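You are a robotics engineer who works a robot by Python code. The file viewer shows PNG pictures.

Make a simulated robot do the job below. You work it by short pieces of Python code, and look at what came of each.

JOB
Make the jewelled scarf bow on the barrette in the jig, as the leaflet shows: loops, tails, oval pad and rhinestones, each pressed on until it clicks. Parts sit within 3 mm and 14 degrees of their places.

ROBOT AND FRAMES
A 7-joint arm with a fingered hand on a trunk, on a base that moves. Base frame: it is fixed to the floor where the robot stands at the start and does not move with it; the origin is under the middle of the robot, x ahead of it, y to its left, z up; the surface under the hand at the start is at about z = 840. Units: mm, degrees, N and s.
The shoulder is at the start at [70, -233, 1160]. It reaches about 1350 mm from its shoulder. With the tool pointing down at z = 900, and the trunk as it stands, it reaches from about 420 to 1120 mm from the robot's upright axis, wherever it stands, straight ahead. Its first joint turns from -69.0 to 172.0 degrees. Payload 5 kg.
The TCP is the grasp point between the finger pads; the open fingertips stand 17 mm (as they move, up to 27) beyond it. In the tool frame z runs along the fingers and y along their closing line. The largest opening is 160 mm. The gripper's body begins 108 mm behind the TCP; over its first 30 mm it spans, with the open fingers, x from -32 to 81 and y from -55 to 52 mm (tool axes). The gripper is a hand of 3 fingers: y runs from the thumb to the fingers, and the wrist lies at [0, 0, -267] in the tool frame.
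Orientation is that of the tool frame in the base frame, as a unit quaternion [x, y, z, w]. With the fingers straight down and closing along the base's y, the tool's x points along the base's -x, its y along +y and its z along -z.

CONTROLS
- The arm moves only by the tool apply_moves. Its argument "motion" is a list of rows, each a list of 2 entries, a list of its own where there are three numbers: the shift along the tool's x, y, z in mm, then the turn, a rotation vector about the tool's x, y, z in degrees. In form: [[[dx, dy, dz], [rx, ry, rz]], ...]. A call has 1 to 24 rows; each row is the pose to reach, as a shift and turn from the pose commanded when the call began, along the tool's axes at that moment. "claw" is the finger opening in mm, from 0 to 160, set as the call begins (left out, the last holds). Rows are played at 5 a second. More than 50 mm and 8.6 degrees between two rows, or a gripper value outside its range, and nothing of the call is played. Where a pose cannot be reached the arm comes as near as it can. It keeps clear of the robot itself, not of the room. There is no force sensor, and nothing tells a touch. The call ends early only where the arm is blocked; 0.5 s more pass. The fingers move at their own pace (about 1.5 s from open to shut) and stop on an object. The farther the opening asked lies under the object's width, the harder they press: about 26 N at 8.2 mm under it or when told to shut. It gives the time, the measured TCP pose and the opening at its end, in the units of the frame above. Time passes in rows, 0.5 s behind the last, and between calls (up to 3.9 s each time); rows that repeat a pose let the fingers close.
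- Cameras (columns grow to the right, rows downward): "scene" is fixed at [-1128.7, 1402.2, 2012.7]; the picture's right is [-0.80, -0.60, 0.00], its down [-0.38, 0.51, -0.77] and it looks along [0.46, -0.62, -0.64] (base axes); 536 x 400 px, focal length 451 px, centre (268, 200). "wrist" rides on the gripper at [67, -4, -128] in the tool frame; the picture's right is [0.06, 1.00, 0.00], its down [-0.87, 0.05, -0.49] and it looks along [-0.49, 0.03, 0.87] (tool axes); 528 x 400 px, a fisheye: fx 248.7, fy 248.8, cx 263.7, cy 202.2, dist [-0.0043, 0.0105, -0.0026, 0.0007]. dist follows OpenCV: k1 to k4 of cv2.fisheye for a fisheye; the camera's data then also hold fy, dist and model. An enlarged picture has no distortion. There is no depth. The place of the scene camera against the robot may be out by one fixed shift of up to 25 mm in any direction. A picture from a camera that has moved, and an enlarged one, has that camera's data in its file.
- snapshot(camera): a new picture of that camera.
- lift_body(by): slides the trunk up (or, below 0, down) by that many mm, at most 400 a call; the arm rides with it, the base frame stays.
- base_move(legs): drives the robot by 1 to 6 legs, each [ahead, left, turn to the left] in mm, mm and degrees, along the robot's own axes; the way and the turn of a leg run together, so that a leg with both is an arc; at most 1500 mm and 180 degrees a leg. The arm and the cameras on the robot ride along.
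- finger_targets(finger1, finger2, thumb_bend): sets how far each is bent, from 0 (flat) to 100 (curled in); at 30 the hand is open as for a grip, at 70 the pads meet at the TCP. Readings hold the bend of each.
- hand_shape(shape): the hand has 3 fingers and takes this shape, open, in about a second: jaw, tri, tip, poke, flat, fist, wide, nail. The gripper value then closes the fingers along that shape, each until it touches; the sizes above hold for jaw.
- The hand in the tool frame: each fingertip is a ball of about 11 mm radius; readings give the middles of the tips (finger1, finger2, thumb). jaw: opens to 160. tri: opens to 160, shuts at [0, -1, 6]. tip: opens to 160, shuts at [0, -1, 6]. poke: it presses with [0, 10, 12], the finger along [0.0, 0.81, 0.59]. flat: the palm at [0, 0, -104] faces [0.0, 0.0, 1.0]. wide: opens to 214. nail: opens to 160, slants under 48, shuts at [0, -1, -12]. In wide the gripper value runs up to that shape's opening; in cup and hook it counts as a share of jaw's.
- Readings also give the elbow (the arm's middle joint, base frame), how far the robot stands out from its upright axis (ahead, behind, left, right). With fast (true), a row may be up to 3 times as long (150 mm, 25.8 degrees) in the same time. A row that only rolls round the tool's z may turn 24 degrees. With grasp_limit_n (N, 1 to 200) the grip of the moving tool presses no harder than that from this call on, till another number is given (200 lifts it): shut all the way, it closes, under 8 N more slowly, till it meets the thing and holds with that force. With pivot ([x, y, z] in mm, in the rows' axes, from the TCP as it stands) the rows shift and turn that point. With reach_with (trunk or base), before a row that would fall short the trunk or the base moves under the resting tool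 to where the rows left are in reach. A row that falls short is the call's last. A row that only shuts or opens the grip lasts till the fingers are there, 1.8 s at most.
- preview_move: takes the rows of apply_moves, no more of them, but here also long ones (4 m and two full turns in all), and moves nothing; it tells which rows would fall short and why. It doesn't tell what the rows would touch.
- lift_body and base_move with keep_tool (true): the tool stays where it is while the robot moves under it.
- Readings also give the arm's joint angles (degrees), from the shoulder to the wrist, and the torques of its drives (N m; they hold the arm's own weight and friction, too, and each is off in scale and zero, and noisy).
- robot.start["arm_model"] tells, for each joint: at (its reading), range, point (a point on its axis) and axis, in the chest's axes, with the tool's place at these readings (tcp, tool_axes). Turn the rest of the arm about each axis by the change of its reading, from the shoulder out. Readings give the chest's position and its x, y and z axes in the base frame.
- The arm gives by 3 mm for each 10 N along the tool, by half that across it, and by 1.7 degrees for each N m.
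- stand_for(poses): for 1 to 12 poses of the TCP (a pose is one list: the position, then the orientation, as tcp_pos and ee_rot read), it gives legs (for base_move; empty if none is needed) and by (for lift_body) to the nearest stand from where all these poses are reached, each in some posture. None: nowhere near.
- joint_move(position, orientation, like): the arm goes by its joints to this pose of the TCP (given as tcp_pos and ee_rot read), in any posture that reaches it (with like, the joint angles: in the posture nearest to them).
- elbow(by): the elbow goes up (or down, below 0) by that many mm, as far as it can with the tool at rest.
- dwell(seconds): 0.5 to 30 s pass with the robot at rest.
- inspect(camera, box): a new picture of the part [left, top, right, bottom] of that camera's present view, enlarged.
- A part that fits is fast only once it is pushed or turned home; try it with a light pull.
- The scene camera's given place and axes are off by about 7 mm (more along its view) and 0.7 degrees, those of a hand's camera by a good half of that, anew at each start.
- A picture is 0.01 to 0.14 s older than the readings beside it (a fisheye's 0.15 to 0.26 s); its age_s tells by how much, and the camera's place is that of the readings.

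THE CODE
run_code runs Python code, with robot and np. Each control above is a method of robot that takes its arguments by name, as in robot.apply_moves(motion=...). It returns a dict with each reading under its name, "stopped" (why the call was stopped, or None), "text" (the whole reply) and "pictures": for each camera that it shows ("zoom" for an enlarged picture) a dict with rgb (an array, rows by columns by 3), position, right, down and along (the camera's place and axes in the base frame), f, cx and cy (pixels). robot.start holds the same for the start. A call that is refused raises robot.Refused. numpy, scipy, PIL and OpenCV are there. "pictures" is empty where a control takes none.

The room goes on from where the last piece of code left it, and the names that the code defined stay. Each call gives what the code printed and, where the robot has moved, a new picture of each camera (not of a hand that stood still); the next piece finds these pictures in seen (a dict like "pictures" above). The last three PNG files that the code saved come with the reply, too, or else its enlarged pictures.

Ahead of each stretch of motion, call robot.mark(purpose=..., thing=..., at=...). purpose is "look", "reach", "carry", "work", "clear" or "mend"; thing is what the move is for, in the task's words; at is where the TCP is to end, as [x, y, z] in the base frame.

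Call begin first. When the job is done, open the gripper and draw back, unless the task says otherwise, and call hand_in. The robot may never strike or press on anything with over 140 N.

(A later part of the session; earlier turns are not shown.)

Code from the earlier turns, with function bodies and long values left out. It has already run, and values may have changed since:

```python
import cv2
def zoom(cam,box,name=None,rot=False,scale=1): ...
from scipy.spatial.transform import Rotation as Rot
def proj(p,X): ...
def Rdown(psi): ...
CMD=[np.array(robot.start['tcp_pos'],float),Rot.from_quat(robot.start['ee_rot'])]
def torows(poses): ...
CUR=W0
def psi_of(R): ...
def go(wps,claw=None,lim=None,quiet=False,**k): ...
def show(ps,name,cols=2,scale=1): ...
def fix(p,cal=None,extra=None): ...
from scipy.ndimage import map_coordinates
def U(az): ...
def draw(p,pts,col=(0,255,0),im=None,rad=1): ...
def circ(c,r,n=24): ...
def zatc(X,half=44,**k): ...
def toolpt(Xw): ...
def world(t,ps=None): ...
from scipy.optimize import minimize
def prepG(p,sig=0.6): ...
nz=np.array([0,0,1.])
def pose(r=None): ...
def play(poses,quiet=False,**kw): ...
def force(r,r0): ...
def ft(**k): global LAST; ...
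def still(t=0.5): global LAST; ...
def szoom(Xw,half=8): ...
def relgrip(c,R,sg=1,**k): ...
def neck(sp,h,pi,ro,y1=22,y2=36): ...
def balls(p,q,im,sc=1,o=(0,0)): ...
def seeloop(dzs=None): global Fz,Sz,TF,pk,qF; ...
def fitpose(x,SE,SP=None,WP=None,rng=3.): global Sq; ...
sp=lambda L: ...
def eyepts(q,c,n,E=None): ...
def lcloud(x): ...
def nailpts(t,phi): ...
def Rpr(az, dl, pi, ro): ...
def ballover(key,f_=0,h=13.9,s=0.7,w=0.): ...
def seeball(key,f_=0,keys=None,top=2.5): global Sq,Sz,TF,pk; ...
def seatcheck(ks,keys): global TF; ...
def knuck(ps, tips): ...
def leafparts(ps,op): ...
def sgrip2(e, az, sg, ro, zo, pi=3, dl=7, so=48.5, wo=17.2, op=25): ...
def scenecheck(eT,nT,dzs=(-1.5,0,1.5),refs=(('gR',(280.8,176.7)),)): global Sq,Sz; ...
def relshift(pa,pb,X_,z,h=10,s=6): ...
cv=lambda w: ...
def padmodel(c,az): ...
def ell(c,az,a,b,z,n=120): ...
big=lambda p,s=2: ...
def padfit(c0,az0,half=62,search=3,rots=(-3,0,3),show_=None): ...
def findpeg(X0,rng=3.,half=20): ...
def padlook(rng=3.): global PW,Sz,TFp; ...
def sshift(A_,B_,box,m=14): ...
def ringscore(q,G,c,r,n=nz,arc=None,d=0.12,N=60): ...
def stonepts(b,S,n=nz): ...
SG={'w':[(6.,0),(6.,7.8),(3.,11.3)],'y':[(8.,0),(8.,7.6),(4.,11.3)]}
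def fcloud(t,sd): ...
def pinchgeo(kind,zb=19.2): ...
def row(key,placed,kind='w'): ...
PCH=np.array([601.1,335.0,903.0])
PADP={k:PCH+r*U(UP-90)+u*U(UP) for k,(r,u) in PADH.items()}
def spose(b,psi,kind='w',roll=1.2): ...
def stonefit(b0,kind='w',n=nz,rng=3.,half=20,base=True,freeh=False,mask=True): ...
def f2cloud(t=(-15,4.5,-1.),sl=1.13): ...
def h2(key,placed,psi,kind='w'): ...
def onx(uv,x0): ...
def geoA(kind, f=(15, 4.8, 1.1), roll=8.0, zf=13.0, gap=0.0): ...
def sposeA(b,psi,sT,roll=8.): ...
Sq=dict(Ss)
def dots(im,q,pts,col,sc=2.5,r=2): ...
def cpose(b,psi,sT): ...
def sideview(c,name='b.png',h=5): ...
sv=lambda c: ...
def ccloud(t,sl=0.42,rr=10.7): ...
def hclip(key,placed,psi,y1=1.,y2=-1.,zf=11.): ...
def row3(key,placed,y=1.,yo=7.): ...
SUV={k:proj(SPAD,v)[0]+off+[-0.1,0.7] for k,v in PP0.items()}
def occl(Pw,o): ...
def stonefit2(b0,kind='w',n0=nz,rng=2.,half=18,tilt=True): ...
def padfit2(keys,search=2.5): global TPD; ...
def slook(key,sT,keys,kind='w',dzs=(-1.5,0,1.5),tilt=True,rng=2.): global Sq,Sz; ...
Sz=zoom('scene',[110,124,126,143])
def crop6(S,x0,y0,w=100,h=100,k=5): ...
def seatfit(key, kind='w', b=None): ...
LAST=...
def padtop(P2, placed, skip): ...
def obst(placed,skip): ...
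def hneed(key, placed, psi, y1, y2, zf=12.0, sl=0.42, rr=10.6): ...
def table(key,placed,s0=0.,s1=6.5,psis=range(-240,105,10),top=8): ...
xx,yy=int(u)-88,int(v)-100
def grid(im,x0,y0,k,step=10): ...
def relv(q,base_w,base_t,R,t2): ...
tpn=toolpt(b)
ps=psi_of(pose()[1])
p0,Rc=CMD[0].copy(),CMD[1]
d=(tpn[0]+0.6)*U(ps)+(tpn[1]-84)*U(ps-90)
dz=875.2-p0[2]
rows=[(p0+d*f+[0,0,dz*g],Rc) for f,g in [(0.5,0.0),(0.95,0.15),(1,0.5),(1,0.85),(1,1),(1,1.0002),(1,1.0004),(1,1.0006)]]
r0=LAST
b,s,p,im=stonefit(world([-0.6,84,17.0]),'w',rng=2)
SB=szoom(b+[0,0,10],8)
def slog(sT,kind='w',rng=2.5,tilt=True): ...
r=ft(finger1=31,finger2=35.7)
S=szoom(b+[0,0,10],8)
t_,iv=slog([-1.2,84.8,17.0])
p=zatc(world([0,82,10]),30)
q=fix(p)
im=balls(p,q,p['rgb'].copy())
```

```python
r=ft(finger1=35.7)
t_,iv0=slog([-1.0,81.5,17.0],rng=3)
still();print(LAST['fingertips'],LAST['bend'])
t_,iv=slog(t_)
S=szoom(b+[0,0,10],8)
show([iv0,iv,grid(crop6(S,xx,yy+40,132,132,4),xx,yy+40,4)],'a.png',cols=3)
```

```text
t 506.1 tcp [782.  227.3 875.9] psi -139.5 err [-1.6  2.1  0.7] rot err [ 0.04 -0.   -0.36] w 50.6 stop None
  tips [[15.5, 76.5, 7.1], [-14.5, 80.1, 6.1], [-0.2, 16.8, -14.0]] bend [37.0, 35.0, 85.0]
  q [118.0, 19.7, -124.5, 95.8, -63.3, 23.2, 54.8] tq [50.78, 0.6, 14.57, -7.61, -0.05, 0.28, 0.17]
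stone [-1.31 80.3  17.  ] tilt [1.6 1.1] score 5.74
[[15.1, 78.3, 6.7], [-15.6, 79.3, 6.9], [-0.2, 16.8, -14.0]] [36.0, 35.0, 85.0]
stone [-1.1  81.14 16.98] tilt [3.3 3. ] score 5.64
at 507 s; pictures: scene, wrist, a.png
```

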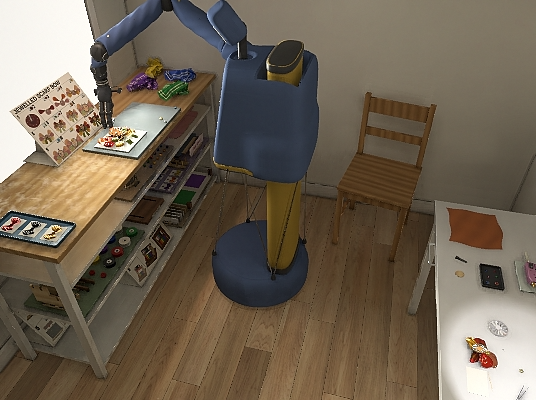

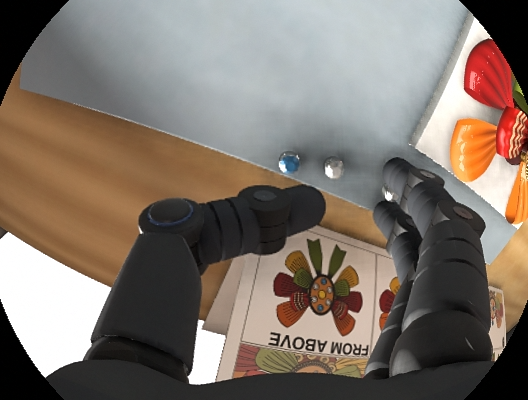

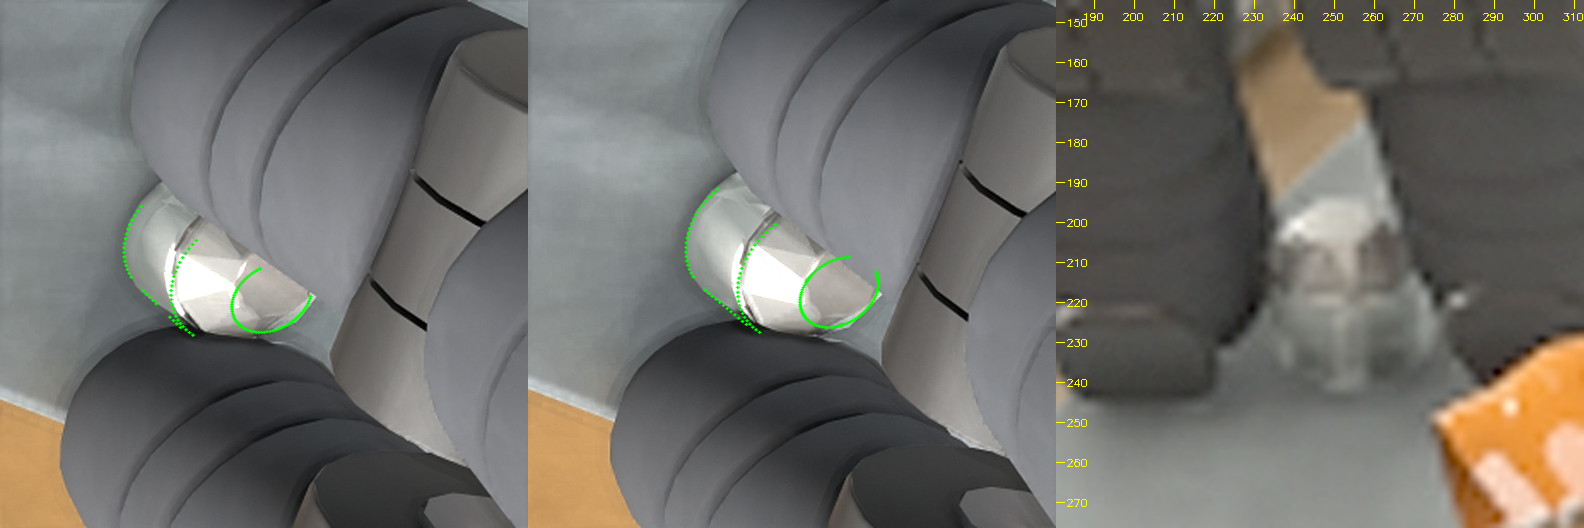

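```python
robot.mark(purpose='carry',thing='second white rhinestone to the lower right peg',at=[650,260,917])
p0,Rc=CMD[0].copy(),CMD[1]
r=play([(p0+[0,0,z],Rc) for z in (1,3,7,11,12,12.002,12.004)])
t_,iv=slog(t_)
S=szoom(b+[0,0,10],8)
show([iv,grid(crop6(S,xx,yy+0,132,132,4),xx,yy+0,4)],'a.png')
```

```text
t 508.0 tcp [782.6 227.5 887.4] psi -139.5 err [-1.   2.3  0.2] rot err [ 0.04 -0.   -0.36] w 53.6 stop None
  tips [[15.1, 78.3, 6.7], [-15.6, 79.3, 6.9], [-0.2, 16.8, -14.0]] bend [35.0, 35.0, 85.0]
  q [118.7, 19.7, -124.1, 95.8, -64.0, 23.9, 54.6] tq [49.87, 0.6, 14.74, -7.12, -0.37, 0.23, 0.01]
stone [-1.21 81.19 16.93] tilt [8.  1.4] score 5.63
at 508 s; pictures: scene, wrist, a.png
```

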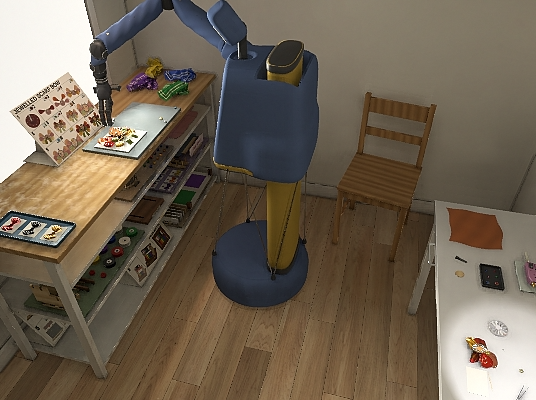

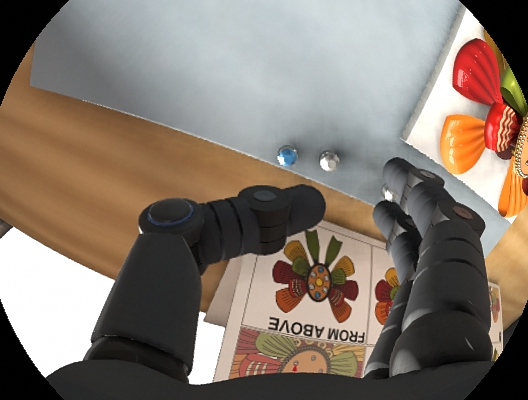

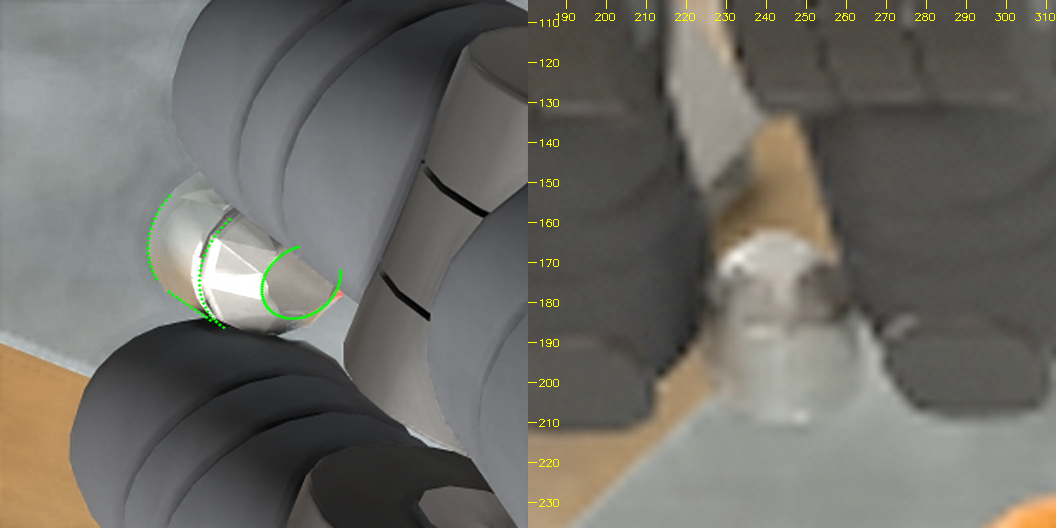

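```python
EC=np.array([-0.5,2.6,0.2])
def cmdpose(bw,psi,sT,R=None):
    R=Rdown(psi) if R is None else R;return (np.array(bw)-EC-R.apply(sT),R)
def gocheck(wps,**k):
    pv=robot.preview_move(motion=torows(wps))['text']
    if 'every row is in reach' not in pv: raise RuntimeError(pv)
    return go(wps,**k)
sT=np.array([-1.2,81.2,16.9]);psD=-140.
tg=PADP['DR']+[0,0,4.2]
up=(CMD[0]+[-4,0,46],CMD[1]);over=cmdpose(tg+[4,0,10],psD,sT);hov=cmdpose(tg,psD,sT)
print(up[0],over[0],hov[0])
robot.mark(purpose='carry',thing='second white rhinestone to the lower right peg',at=list(np.round(hov[0]-[0,0,6],1)))
r=gocheck([up,over,hov],v=30)
still()
KEYS=['c','T','UR','UL']
tp_,n_=slook('DR',sT,KEYS,dzs=(-1.,0,1.),rng=1.5)
```

```text
[779.61743241 225.2007388  933.19884144] [651.61948396 251.59922291 933.9       ] [647.61948396 251.59922291 923.9       ]
t 510.0 tcp [645.7 255.3 924.9] psi -140.1 err [-1.9  3.7  1. ] rot err [-0.11 -0.04  0.12] w 53.6 stop None
  tips [[15.1, 78.3, 6.7], [-15.6, 79.3, 6.9], [-0.2, 16.8, -14.0]] bend [35.0, 35.0, 85.0]
  q [121.4, 18.7, -116.3, 109.4, -65.7, 22.8, 70.4] tq [44.53, 2.43, 15.63, -6.47, -0.17, 0.1, 0.16]
pad [-0.64 -1.63  0.86] [-1.1   0.05 -0.77] 0.29
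stone base [-1.42 81.28 16.81] axis (tool x,y) [11.1  0.4] 6.03
-1.0 base minus peg (tool x, tool y, up) [-1.7   2.25  2.71]
0 base minus peg (tool x, tool y, up) [-1.24  1.63  3.71]
1.0 base minus peg (tool x, tool y, up) [-0.78  1.    4.71]
at 511 s; pictures: scene, wrist, b.png, a.png
```

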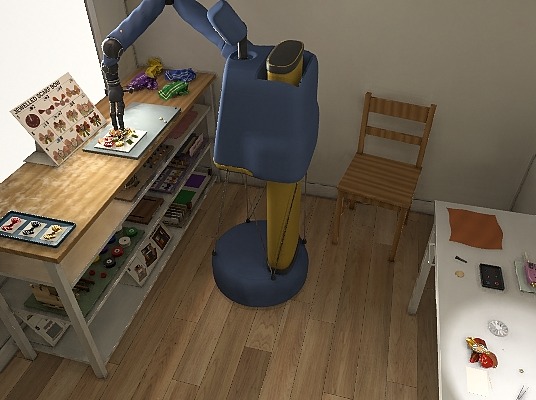

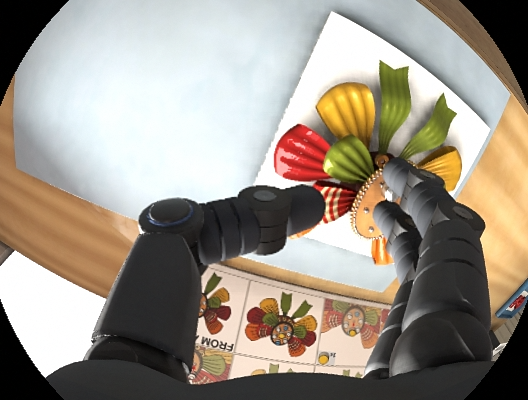

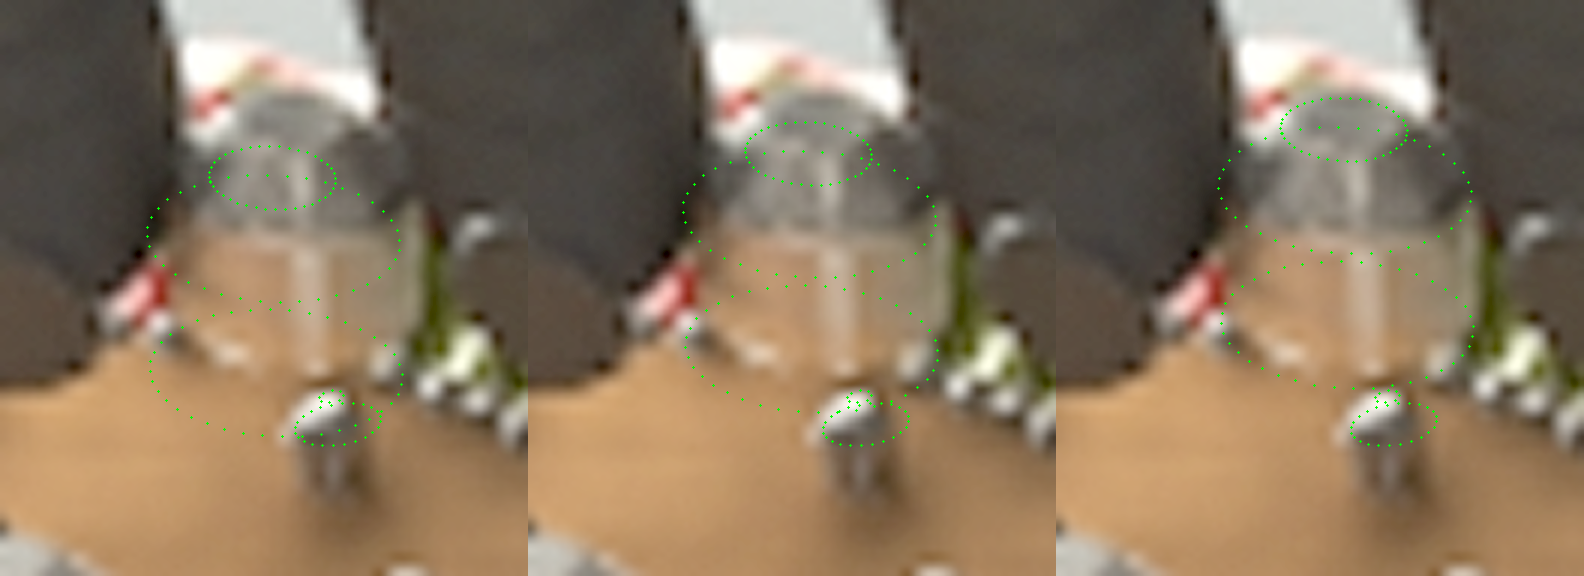

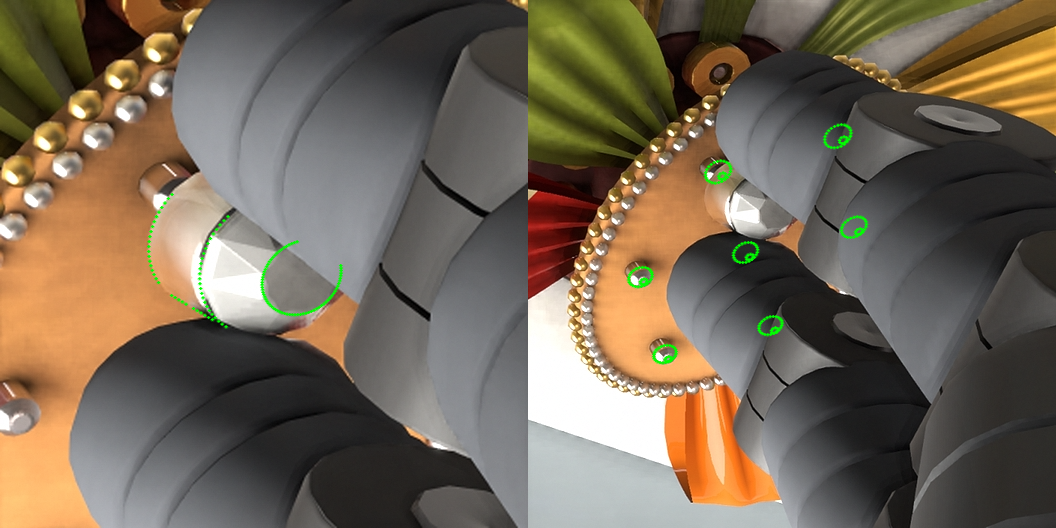

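```python
PLACED={'DL':'w'}
def featpts(pk,kind,o):
    a=np.linspace(0,2*np.pi,60,endpoint=False);D=np.c_[np.cos(a),np.sin(a),0*a];v=(o-pk)*[1,1,0];v/=np.linalg.norm(v);w=np.cross(nz,v)
    if kind is None:
        f=D[D@v>0.2][::2];g=D[::2];parts=[(f*2.0+[0,0,-3.65],f,1.2),(g*1.95+[0,0,-1.05],g,1.0),(g*1.05+[0,0,0.2],g,0.6)];hs=np.linspace(-3.3,-1.3,4);r=2.
    else:
        S=SG[kind];f=D[D@v>0.2];g=D[D@v>-0.2];z=-3.35
        parts=[(f*(S[0][0]-0.08)+[0,0,z+0.25],f,1.0),(g*(S[1][0]-0.22)+[0,0,z+S[1][1]+0.1],g,0.7),(D*(S[2][0]-0.1)+[0,0,z+S[2][1]],D,0.6)];hs=np.linspace(z+1,z+7,8);r=S[0][0]-0.06
    for sg in(1,-1):parts.append((np.outer(hs,nz)+sg*w*r,np.tile(sg*w,(len(hs),1)),1.0))
    return pk+np.vstack([x[0] for x in parts]),np.vstack([x[1] for x in parts]),np.concatenate([[x[2]]*len(x[0]) for x in parts])
def hid(Pw,o,c,r):
    d=Pw-o;L=np.linalg.norm(d,axis=1);d=d/L[:,None];al=d@(c-o);return (np.linalg.norm((c-o)-d*al[:,None],axis=1)<r)&(al<L-r*0.5)
def padfit3(key,held=None,rh=7.2,skip=(),rng=2.5,half=42):
    global TPD
    e_=pose()[0]-CMD[0];c0=PCH+e_-EC+[0,0,0.3];dR=pose()[1]*CMD[1].inv();piv=world([0,80,17])
    c0=piv+dR.apply(c0-piv)+dR.apply(R0z:=CMD[1].apply([0,80,17]))-R0z
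    PG={k:c0+dR.apply(v-PCH) for k,v in PADP.items()};Z=zatc((c0+PG[key])/2,half);q=fix(Z);o=q['position'];Pm,Nm,Wm=[],[],[]
    for k in PG:
        if k in skip:continue
        P_,N_,W_=featpts(PG[k],PLACED.get(k),o);m=occl(P_,o)
        for s in (0,6,12):m|=hid(P_,o,world(np.array(LAST['fingertips'][2])+[0,-s*0.9,-s*0.4]),13)
        if held is not None:
            for hh in (2,6):m|=hid(P_,o,held+[0,0,hh],rh)
        for j in PLACED:
            if j!=k:m|=hid(P_,o,PG[j]+[0,0,2],7.5)
        uv=proj(q,P_);m|=(uv.min(1)<4)|(uv.max(1)>Z['rgb'].shape[0]-5)
        Pm.append(P_[~m]);Nm.append(N_[~m]);Wm.append(W_[~m])
    Pm,Nm,Wm=np.vstack(Pm),np.vstack(Nm),np.concatenate(Wm);cm=Pm.mean(0);ray=(cm-o)/(o[2]-cm[2])
    def T(x,X):return cm+Rot.from_euler('z',x[3],degrees=True).apply(X-cm)+[x[0],x[1],0]+x[2]*ray
    def sc(G,x,d):
        A_=proj(q,T(x,Pm+Nm*d));B_=proj(q,T(x,Pm-Nm*d))
        df=np.array([map_coordinates(g,[A_[:,1],A_[:,0]],order=1,mode='nearest')-map_coordinates(g,[B_[:,1],B_[:,0]],order=1,mode='nearest') for g in G])
        return (Wm*np.sqrt(np.minimum(np.linalg.norm(df,axis=0),50)+1)).sum()/Wm.sum()-0.02*(x[2]/0.8)**2-0.02*(x[3]/0.4)**2
    G=prepG(Z,1.6);g=np.arange(-rng,rng+.01,0.25);_,u,v=max((sc(G,(u,v,0,0),0.25),u,v) for u in g for v in g);G=prepG(Z,0.9);x0=np.array([u,v,0,0.])
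    s=minimize(lambda x:-sc(G,x,0.18),x0,method='Nelder-Mead',options=dict(initial_simplex=np.vstack([x0,x0+np.diag([.15,.15,.6,.3])]),xatol=.02,fatol=1e-3))
    TPD={k:T(s.x,v[None])[0] for k,v in PG.items()};print('pad fit',np.round(s.x,2),'score %.2f'%-s.fun,len(Pm),'pts;',key,'peg in tool',np.round(toolpt(TPD[key]),2))
    return draw(Z,T(s.x,Pm))
def slook(key,sT,kind='w',dzs=(-1,0,1),tilt=True,rng=1.5):
    global Sz,Sq,DD
    c,n,s,iv=stonefit2(world(sT),kind,tilt=tilt,rng=rng);ip=padfit3(key,c,SG[kind][0][0]+1.2);Rr=pose()[1];ps=psi_of(Rr);o=fix(CUR)['position']
    print('stone base',np.round(toolpt(c),2),'axis (tool x,y)',np.round(np.degrees([n@U(ps),n@U(ps-90)]),1),round(s,2))
    Sz=zoom('scene',[110,127,126,143]);off=np.mean([SUV[k]-proj(Sz,TPD[k])[0] for k in SUV],0);Sq=dict(Sz);Sq['cx']+=off[0];Sq['cy']+=off[1];ims=[]
    u,v=proj(Sq,c+[0,0,3])[0];x0,y0=int(u)-44,int(v)-48;DD={}
    for dz in dzs:
        cc=o+(c-o)*(c[2]+dz-o[2])/(c[2]-o[2]);d=cc-TPD[key];DD[dz]=np.array([d@U(ps),d@U(ps-90),d[2]+3.35]);print(dz,'base minus seat (tool x, tool y, up)',np.round(DD[dz],2))
        im=cv2.resize(Sz['rgb'][y0:y0+96,x0:x0+88],None,fx=6,fy=6,interpolation=cv2.INTER_CUBIC);im=(255*(im/255.)**0.6).astype(np.uint8)
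        for a,b_ in (proj(Sq,np.vstack([stonepts(cc,SG[kind],n),circ(TPD[key]+[0,0,.2],1.1,10),circ(TPD[key]-[0,0,1.05],2,20)]))-[x0,y0]+0.5)*6:cv2.circle(im,(int(a),int(b_)),1,(0,255,0),-1)
        ims.append(im)
    show(ims,'b.png',cols=3);show([iv,ip],'a.png');return toolpt(c),n
tp_,n_=slook('DR',tp_,dzs=(0.8,1.3,1.8))
```

```text
pad fit [ 0.62 -2.13  0.64 -0.43] score 5.66 154 pts; DR peg in tool [-0.7  79.78 21.44]
stone base [-1.15 81.17 16.76] axis (tool x,y) [ 8.3 -0.2] 5.66
0.8 base minus seat (tool x, tool y, up) [-0.09  0.88  8.84]
1.3 base minus seat (tool x, tool y, up) [0.14 0.56 9.34]
1.8 base minus seat (tool x, tool y, up) [0.37 0.25 9.84]
at 511 s; pictures: b.png, a.png
```

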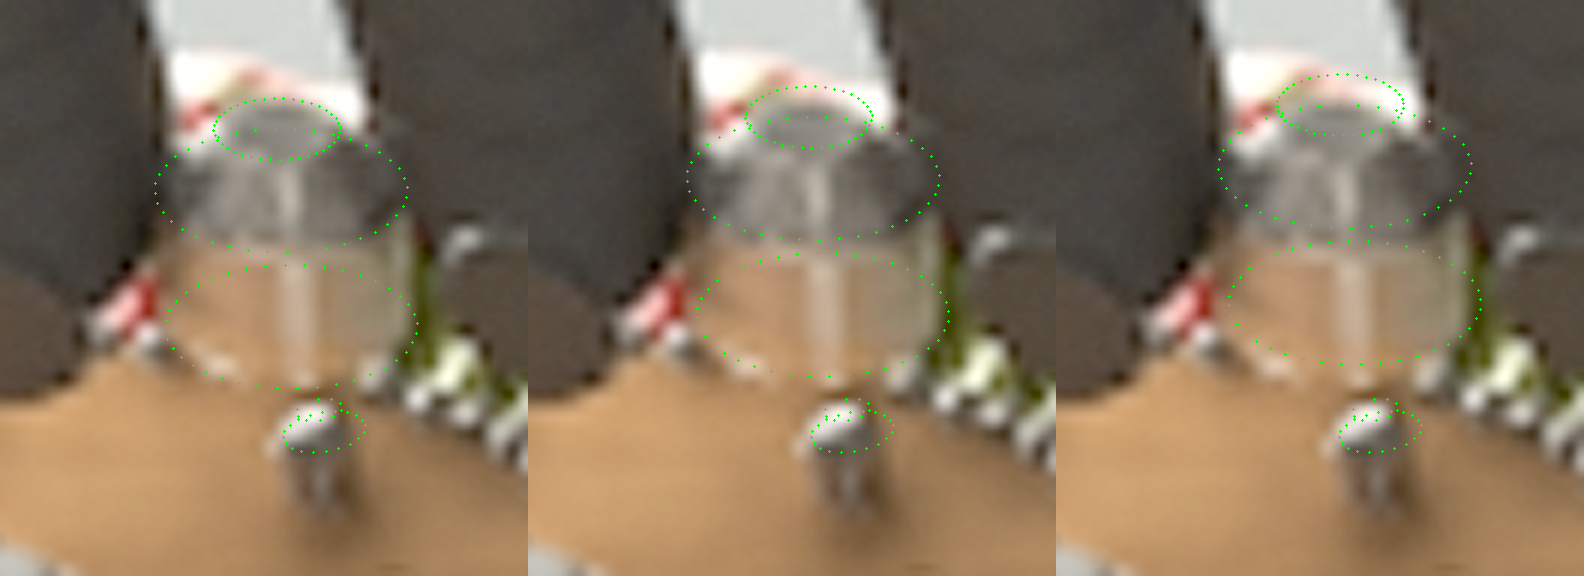

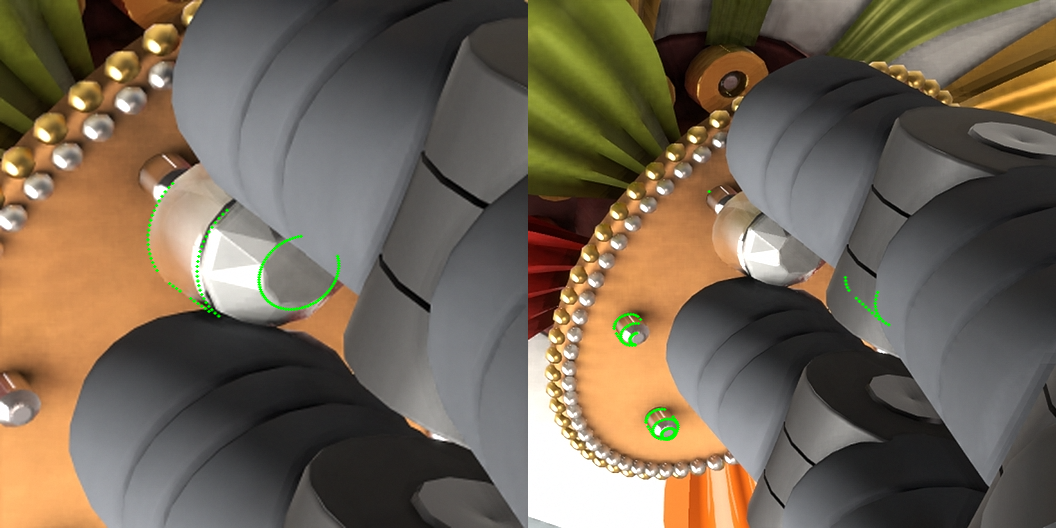

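```python
def step(dx,dy,dz,prof=((0.8,0.15),(1,0.5),(1,0.85),(1,1)),settle=3,**kw):
    ps=psi_of(CMD[1]);p0,Rc=CMD[0].copy(),CMD[1];d=dx*U(ps)+dy*U(ps-90)
    rows=[(p0+d*f+[0,0,dz*g],Rc) for f,g in prof]+[(p0+d+[0,0,dz+np.sign(dz)*0.002*(i+1)],Rc) for i in range(settle)]
    return play(rows,**kw)
r_free=LAST
r=step(0.1,-0.8,-4.4)
tp_,n_=slook('DR',tp_,dzs=(-0.3,0.4,1.1))
```

```text
t 512.0 tcp [647.2 254.2 920.2] psi -140.1 err [-0.9  3.3  0.7] rot err [-0.25  0.03  0.12] w 53.6 stop None
  tips [[15.1, 78.3, 6.7], [-15.6, 79.3, 6.9], [-0.2, 16.8, -14.0]] bend [35.0, 35.0, 85.0]
  q [121.7, 18.5, -117.1, 109.5, -64.8, 22.8, 70.5] tq [44.57, 1.92, 15.75, -6.57, -0.36, -0.01, 0.18]
pad fit [ 0.45 -2.06 -1.42 -0.36] score 5.93 100 pts; DR peg in tool [ 0.7  79.44 14.97]
stone base [-1.27 81.28 16.67] axis (tool x,y) [10.4 -0.4] 6.21
-0.3 base minus seat (tool x, tool y, up) [-2.11  2.04  1.35]
0.4 base minus seat (tool x, tool y, up) [-1.78  1.6   2.05]
1.1 base minus seat (tool x, tool y, up) [-1.46  1.16  2.75]
at 512 s; pictures: scene, wrist, b.png, a.png
```

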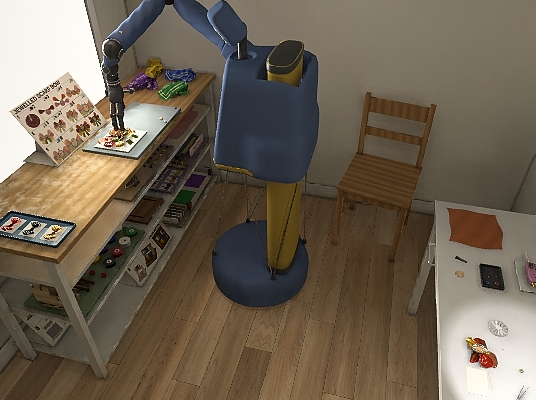

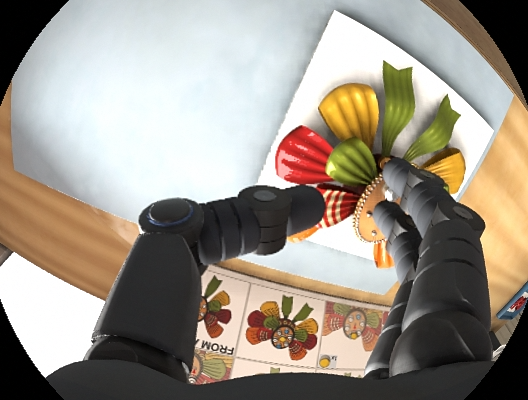

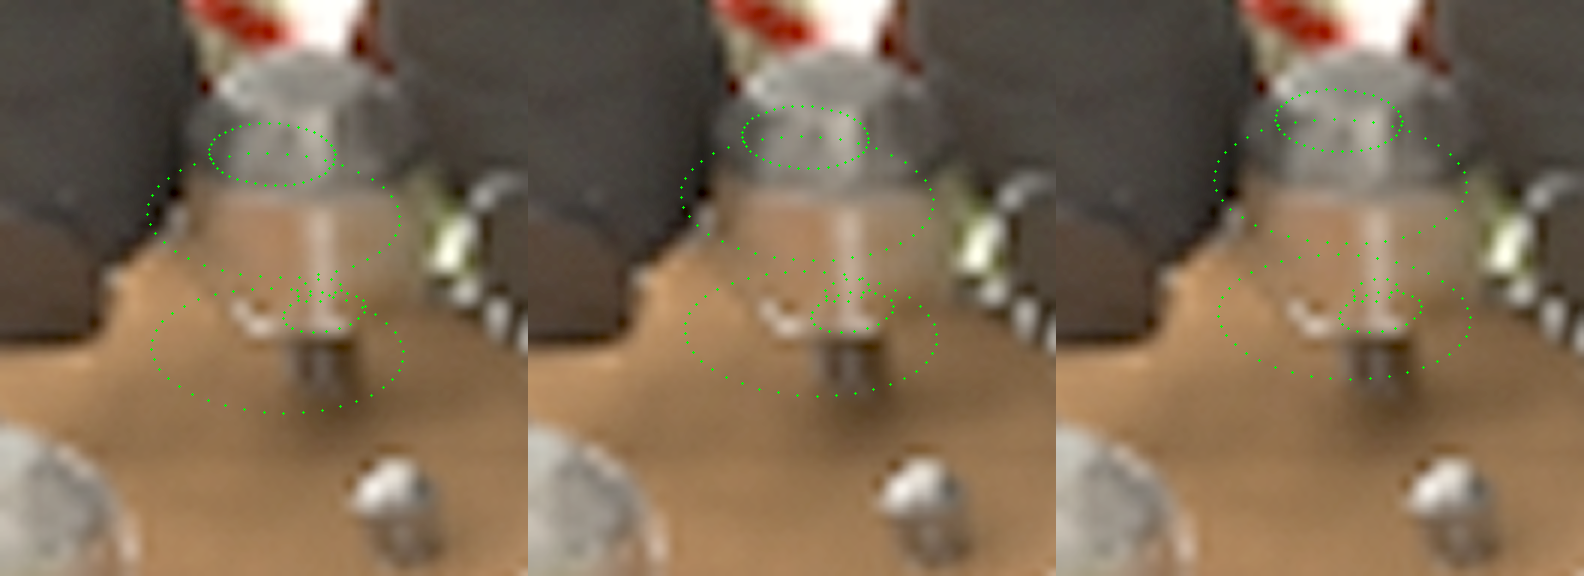

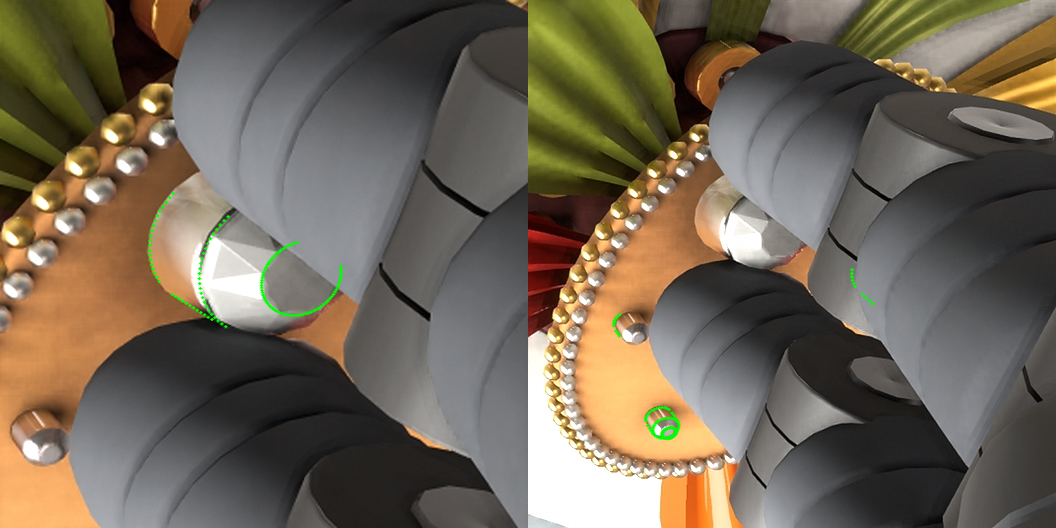

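```python
def occl(Pw,o):
    m=np.zeros(len(Pw),bool);d=Pw-o;L=np.linalg.norm(d,axis=1);d/=L[:,None]
    for t in FT():
        for s in np.arange(0,60,2.5):
            c=world(np.array(t)+([0,s*0.40,-s*0.92] if s<23 else [0,9.2-(s-23)*0.35,-21-(s-23)*0.93]));al=(c-o)@d.T
            m|=(np.linalg.norm((c-o)-d*al[:,None],axis=1)<(10.7 if s<15 else 13.5))&(al<L)
    return m
BEND=[35.7,35.7]
def FT():return [np.array([x,11+2*(70-b_),5.9]) for x,b_ in zip((15,-15),BEND)]
_ft0=ft
def ft(**k):
    for i,n in enumerate(('finger1','finger2')):
        if n in k:BEND[i]=k[n]
    return _ft0(**k)
SKIP=('DL',)
_pf3=padfit3
def padfit3(key,held=None,rh=7.2,**k):return _pf3(key,held,rh,skip=SKIP,**k)
tp_,n_=slook('DR',tp_,dzs=(0.3,1.,1.7))
```

```text
pad fit [ 0.38 -2.32  0.37 -0.24] score 6.26 120 pts; DR peg in tool [-0.36 80.34 16.76]
stone base [-1.26 81.19 16.59] axis (tool x,y) [10.5 -0.2] 5.85
0.3 base minus seat (tool x, tool y, up) [-0.76  0.66  3.82]
1.0 base minus seat (tool x, tool y, up) [-0.43  0.23  4.52]
1.7 base minus seat (tool x, tool y, up) [-0.1  -0.21  5.22]
at 512 s; pictures: b.png, a.png
```

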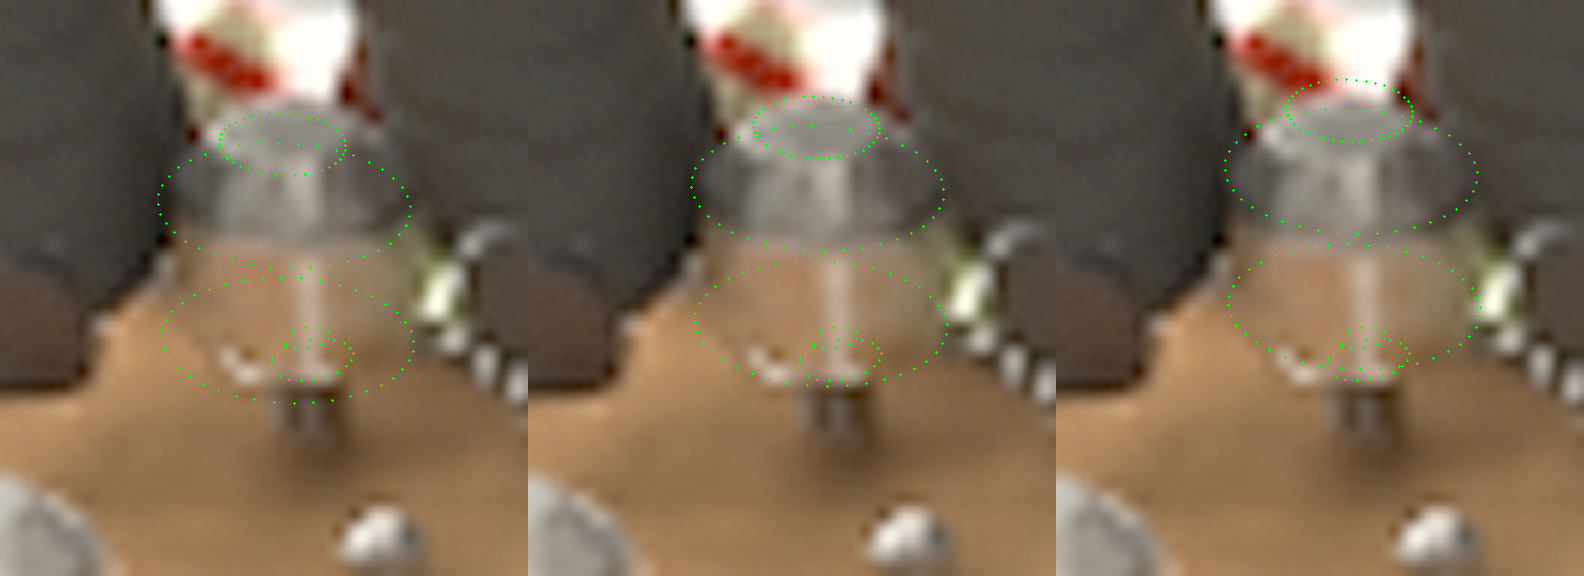

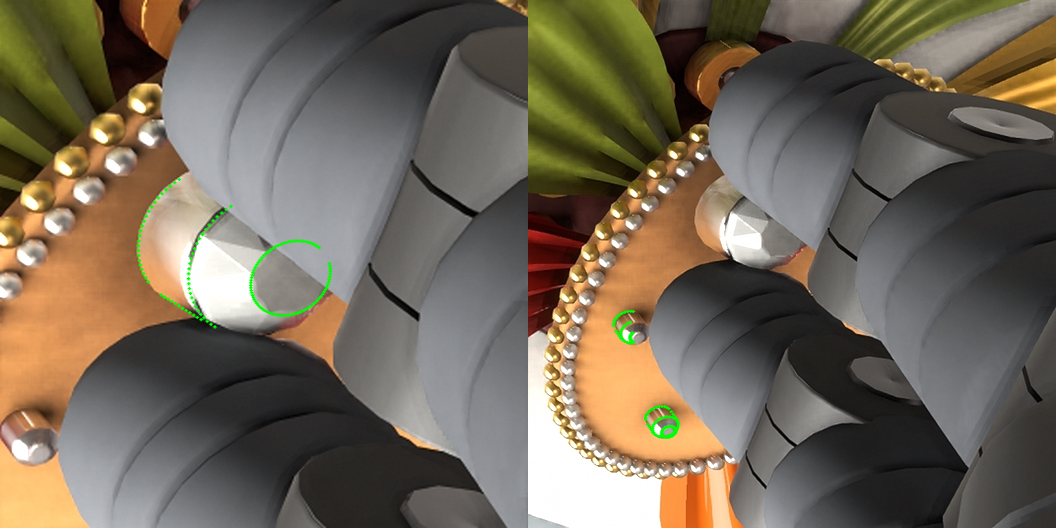

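```python
for psi in (-152,-148,-144,-140,-136,-132):
    print(psi,[ (sg,[round(float(hneed('DR',['DL'],psi,-1.3+sg*s,-1.3-sg*s,zf=10.3)),1) for s in (0,2,4,6,7.5)]) for sg in (1,-1)])
```

```text
-152 [(1, [1.3, 1.4, 1.0, 0.1, 0.1]), (-1, [1.3, 0.9, -0.1, 3.1, 3.5])]
-148 [(1, [1.2, 1.6, 1.5, 1.0, 0.3]), (-1, [1.2, 0.3, 0.9, 3.6, 3.4])]
-144 [(1, [0.8, 1.6, 1.8, 1.7, 1.3]), (-1, [0.8, -0.1, 3.2, 3.7, 3.0])]
-140 [(1, [0.3, 1.4, 2.0, 2.2, 2.0]), (-1, [0.3, 0.9, 3.7, 2.9, 3.4])]
-136 [(1, [-0.1, 1.0, 2.0, 2.4, 2.5]), (-1, [-0.1, 3.3, 3.5, 3.2, 3.6])]
-132 [(1, [1.0, 0.5, 1.7, 2.5, 2.8]), (-1, [1.0, 3.5, 2.8, 3.5, 3.8])]
at 512 s; pictures: none, as the robot has not moved
```

```python
r=step(0.2,-0.1,-2.5,prof=((1,0.3),(1,0.7),(1,1)))
print(force(r,r_free))
tp_,n_=slook('DR',tp_,dzs=(0.3,1.,1.7))
```

```text
t 513.3 tcp [648.5 254.2 917.5] psi -140.2 err [0.5 3.5 0.5] rot err [-0.19  0.18  0.23] w 53.7 stop None
  tips [[15.5, 80.2, 7.1], [-15.6, 79.3, 6.9], [-0.2, 16.8, -14.0]] bend [35.0, 35.0, 85.0]
  q [121.5, 18.6, -117.2, 109.5, -64.7, 22.5, 70.6] tq [44.25, 1.68, 14.9, -7.13, -0.24, 0.06, 0.08]
[-0.6 -0.7  1.9]
pad fit [-0.29 -2.19 -0.04  0.  ] score 5.94 145 pts; DR peg in tool [ 0.15 80.58 13.84]
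stone base [-1.03 81.76 16.53] axis (tool x,y) [ 8.8 -2.4] 5.85
0.3 base minus seat (tool x, tool y, up) [-1.04  1.    0.97]
1.0 base minus seat (tool x, tool y, up) [-0.71  0.56  1.67]
1.7 base minus seat (tool x, tool y, up) [-0.39  0.11  2.37]
at 513 s; pictures: scene, wrist, b.png, a.png
```

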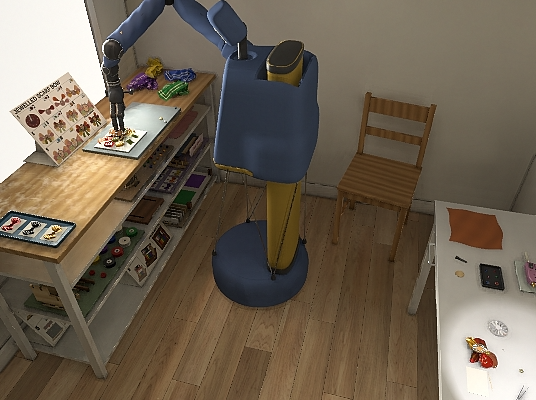

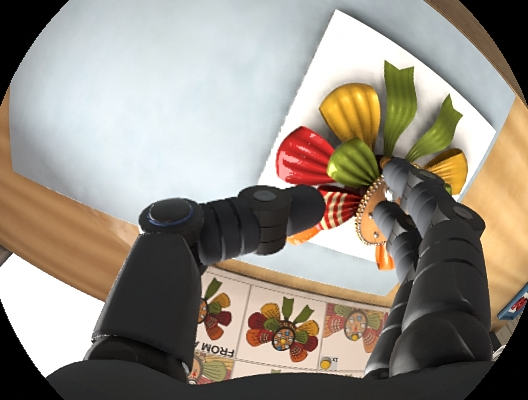

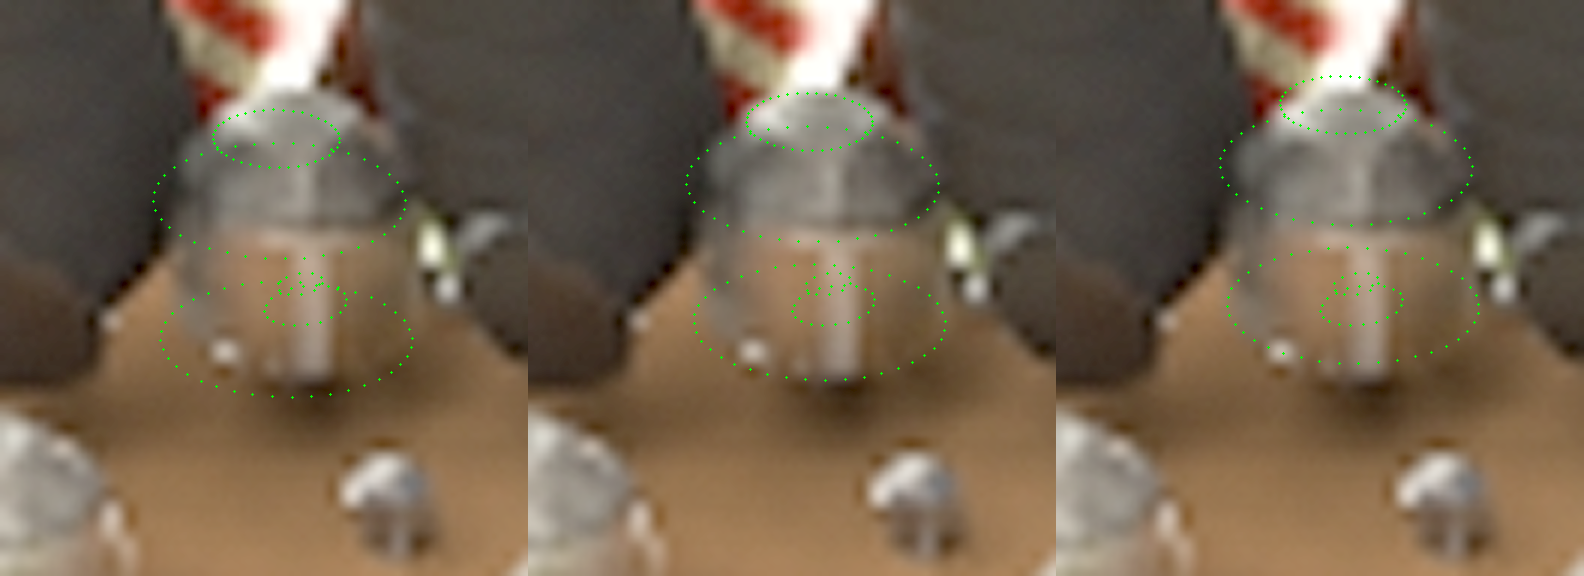

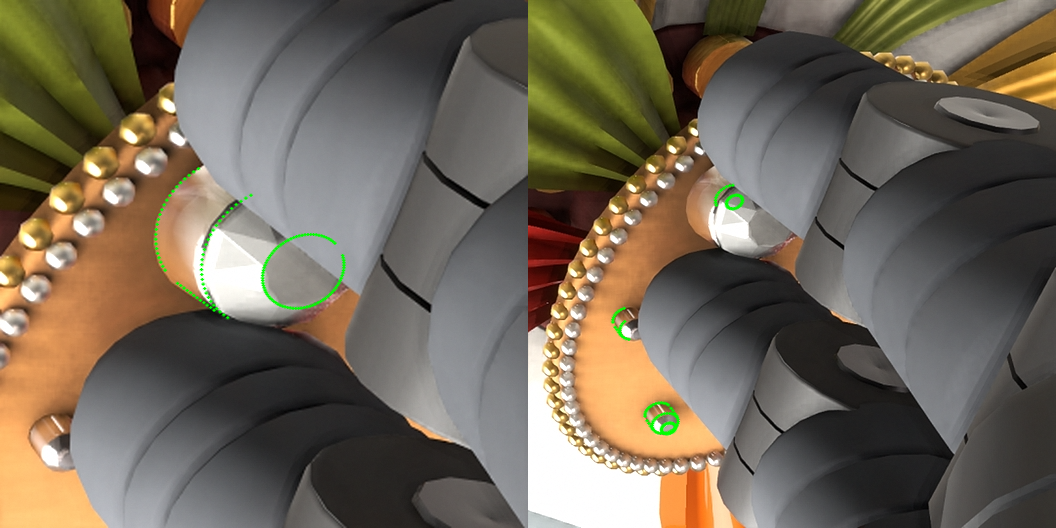

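```python
robot.mark(purpose='clear',thing='second white rhinestone: open the finger clip',at=list(np.round(CMD[0],1)))
SKIP=('DL','DR')
r=ft(finger1=34.0,finger2=37.4)
tp_,n_=slook('DR',tp_,dzs=(0.3,1.,1.7),rng=2.5)
```

```text
t 514.6 tcp [648.6 254.1 917.6] psi -140.1 err [0.6 3.4 0.6] rot err [-0.08  0.22  0.12] w 55.7 stop None
  tips [[14.5, 82.1, 7.0], [-15.3, 76.1, 7.2], [-0.2, 16.8, -14.0]] bend [34.0, 37.0, 85.0]
  q [121.5, 18.6, -117.2, 109.5, -64.7, 22.5, 70.5] tq [45.97, 2.35, 14.35, -7.3, -0.06, 0.33, 0.05]
pad fit [-0.33 -2.24 -0.41 -0.05] score 6.33 71 pts; DR peg in tool [ 0.5  80.36 13.47]
stone base [-7.000e-02  8.157e+01  1.652e+01] axis (tool x,y) [1.3 1.5] 6.4
0.3 base minus seat (tool x, tool y, up) [-0.43  1.03  0.6 ]
1.0 base minus seat (tool x, tool y, up) [-0.11  0.59  1.3 ]
1.7 base minus seat (tool x, tool y, up) [0.21 0.15 2.  ]
at 515 s; pictures: scene, wrist, b.png, a.png
```

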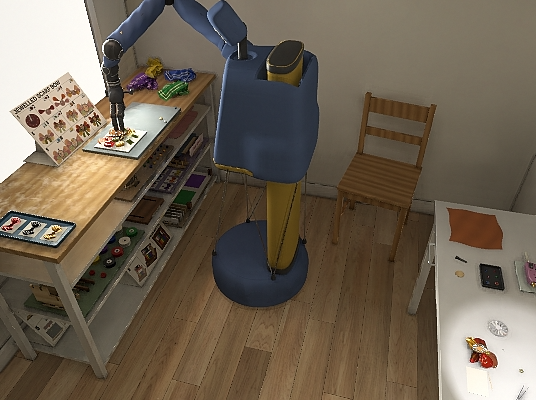

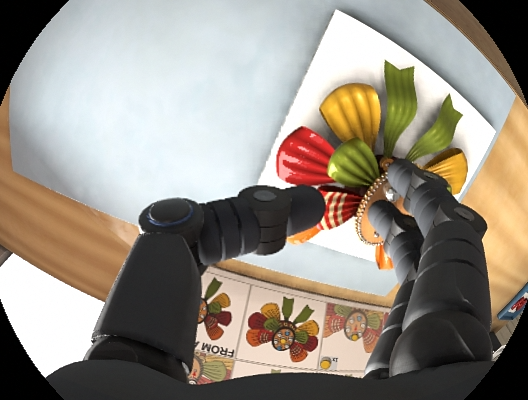

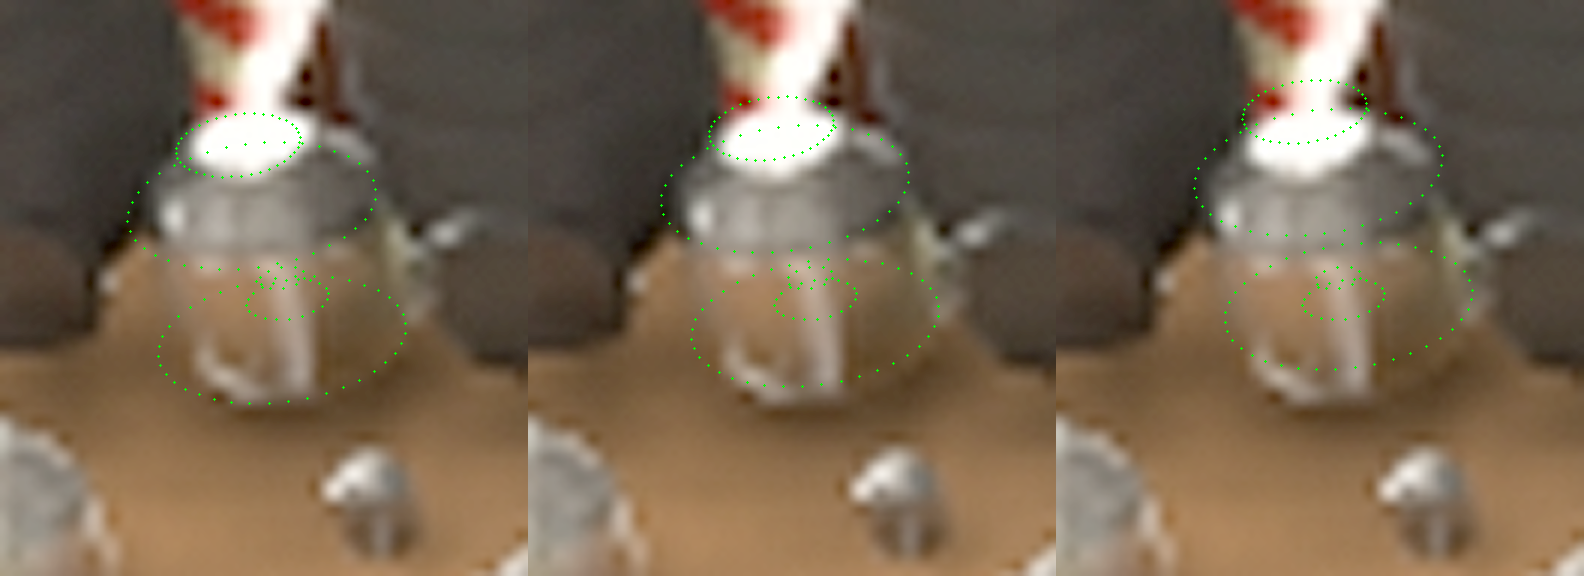

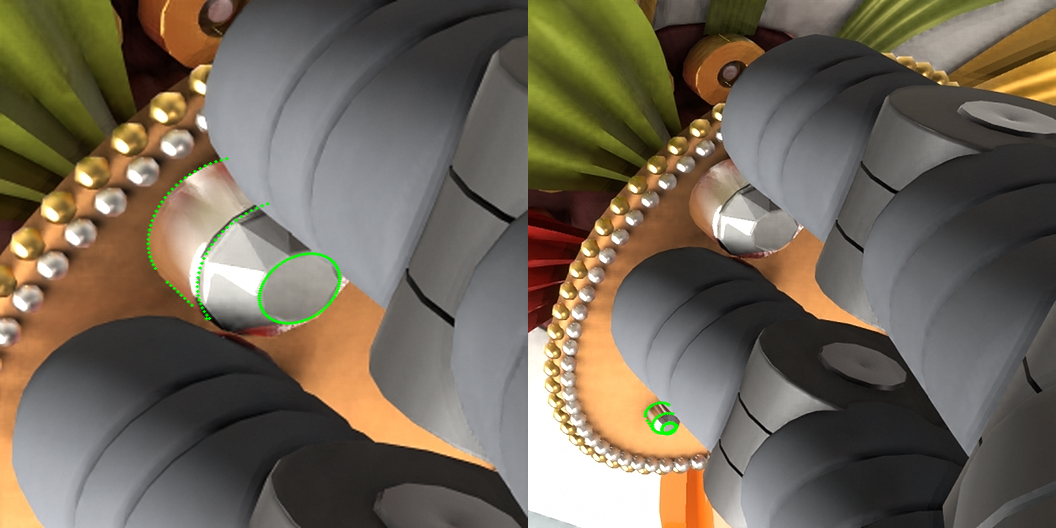

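```python
r=ft(finger1=31,finger2=38)
ip=padfit3('DR');pk=toolpt(TPD['DR'])
def overpress(pk,tip,rise,check=True):
    ps=psi_of(CMD[1]);p0,Rc=CMD[0].copy(),CMD[1];d=(pk[0]-tip[0])*U(ps)+(pk[1]-tip[1])*U(ps-90)
    rows=[(p0+[0,0,4],Rc),(p0+[0,0,rise-4]+0.08*d,Rc),(p0+[0,0,rise]+0.45*d,Rc),(p0+[0,0,rise+.5]+0.9*d,Rc),(p0+[0,0,rise]+d,Rc)]+[(p0+[0,0,rise-0.002*i]+d,Rc) for i in (1,2,3)]
    return rows
rows=overpress([0.2,80.9],[-14.9,75.0],13.5)
robot.mark(purpose='work',thing='second white rhinestone: press until it clicks',at=list(np.round(rows[-1][0]-[0,0,9],1)))
r=play(rows)
SKIP=('DL',);PLACED['DR']='w'
def fitone(key,h,kind='w'):
    # the loose stone on its peg, from the wrist picture
    pass
ip=padfit3('DR') 
S0=zoom('scene',[110,127,126,143]);u,v=proj(S0,TPD['DR'])[0]+np.mean([SUV[k]-proj(S0,TPD[k])[0] for k in SUV],0);x0,y0=int(u)-50,int(v)-60
show([ip,crop6(S0,x0,y0)],'a.png')
```

```text
t 515.9 tcp [648.4 254.1 917.5] psi -140.1 err [0.4 3.4 0.5] rot err [-0.08  0.22  0.12] w 62.0 stop None
  tips [[15.0, 88.8, 6.5], [-15.8, 73.6, 6.6], [-0.2, 16.8, -14.0]] bend [31.0, 38.0, 85.0]
  q [121.5, 18.6, -117.2, 109.5, -64.7, 22.5, 70.5] tq [46.18, 1.48, 15.66, -8.05, -0.2, 0.1, 0.11]
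pad fit [-0.04 -2.04 -0.03  0.19] score 6.32 49 pts; DR peg in tool [-0.14 80.42 13.86]
t 517.5 tcp [632.2 249.  931. ] psi -140.1 err [-0.4  3.5  0.5] rot err [-0.08  0.22  0.12] w 62.0 stop None
  tips [[15.0, 88.8, 6.5], [-15.8, 73.6, 6.6], [-0.2, 16.8, -14.0]] bend [31.0, 38.0, 85.0]
  q [122.4, 19.1, -115.8, 111.6, -65.5, 23.0, 72.1] tq [43.92, 0.29, 15.23, -8.4, -0.26, 0.22, -0.07]
pad fit [-0.08 -1.88  0.63 -0.27] score 5.54 313 pts; DR peg in tool [-15.71  75.23  28.01]
at 518 s; pictures: scene, wrist, a.png
```

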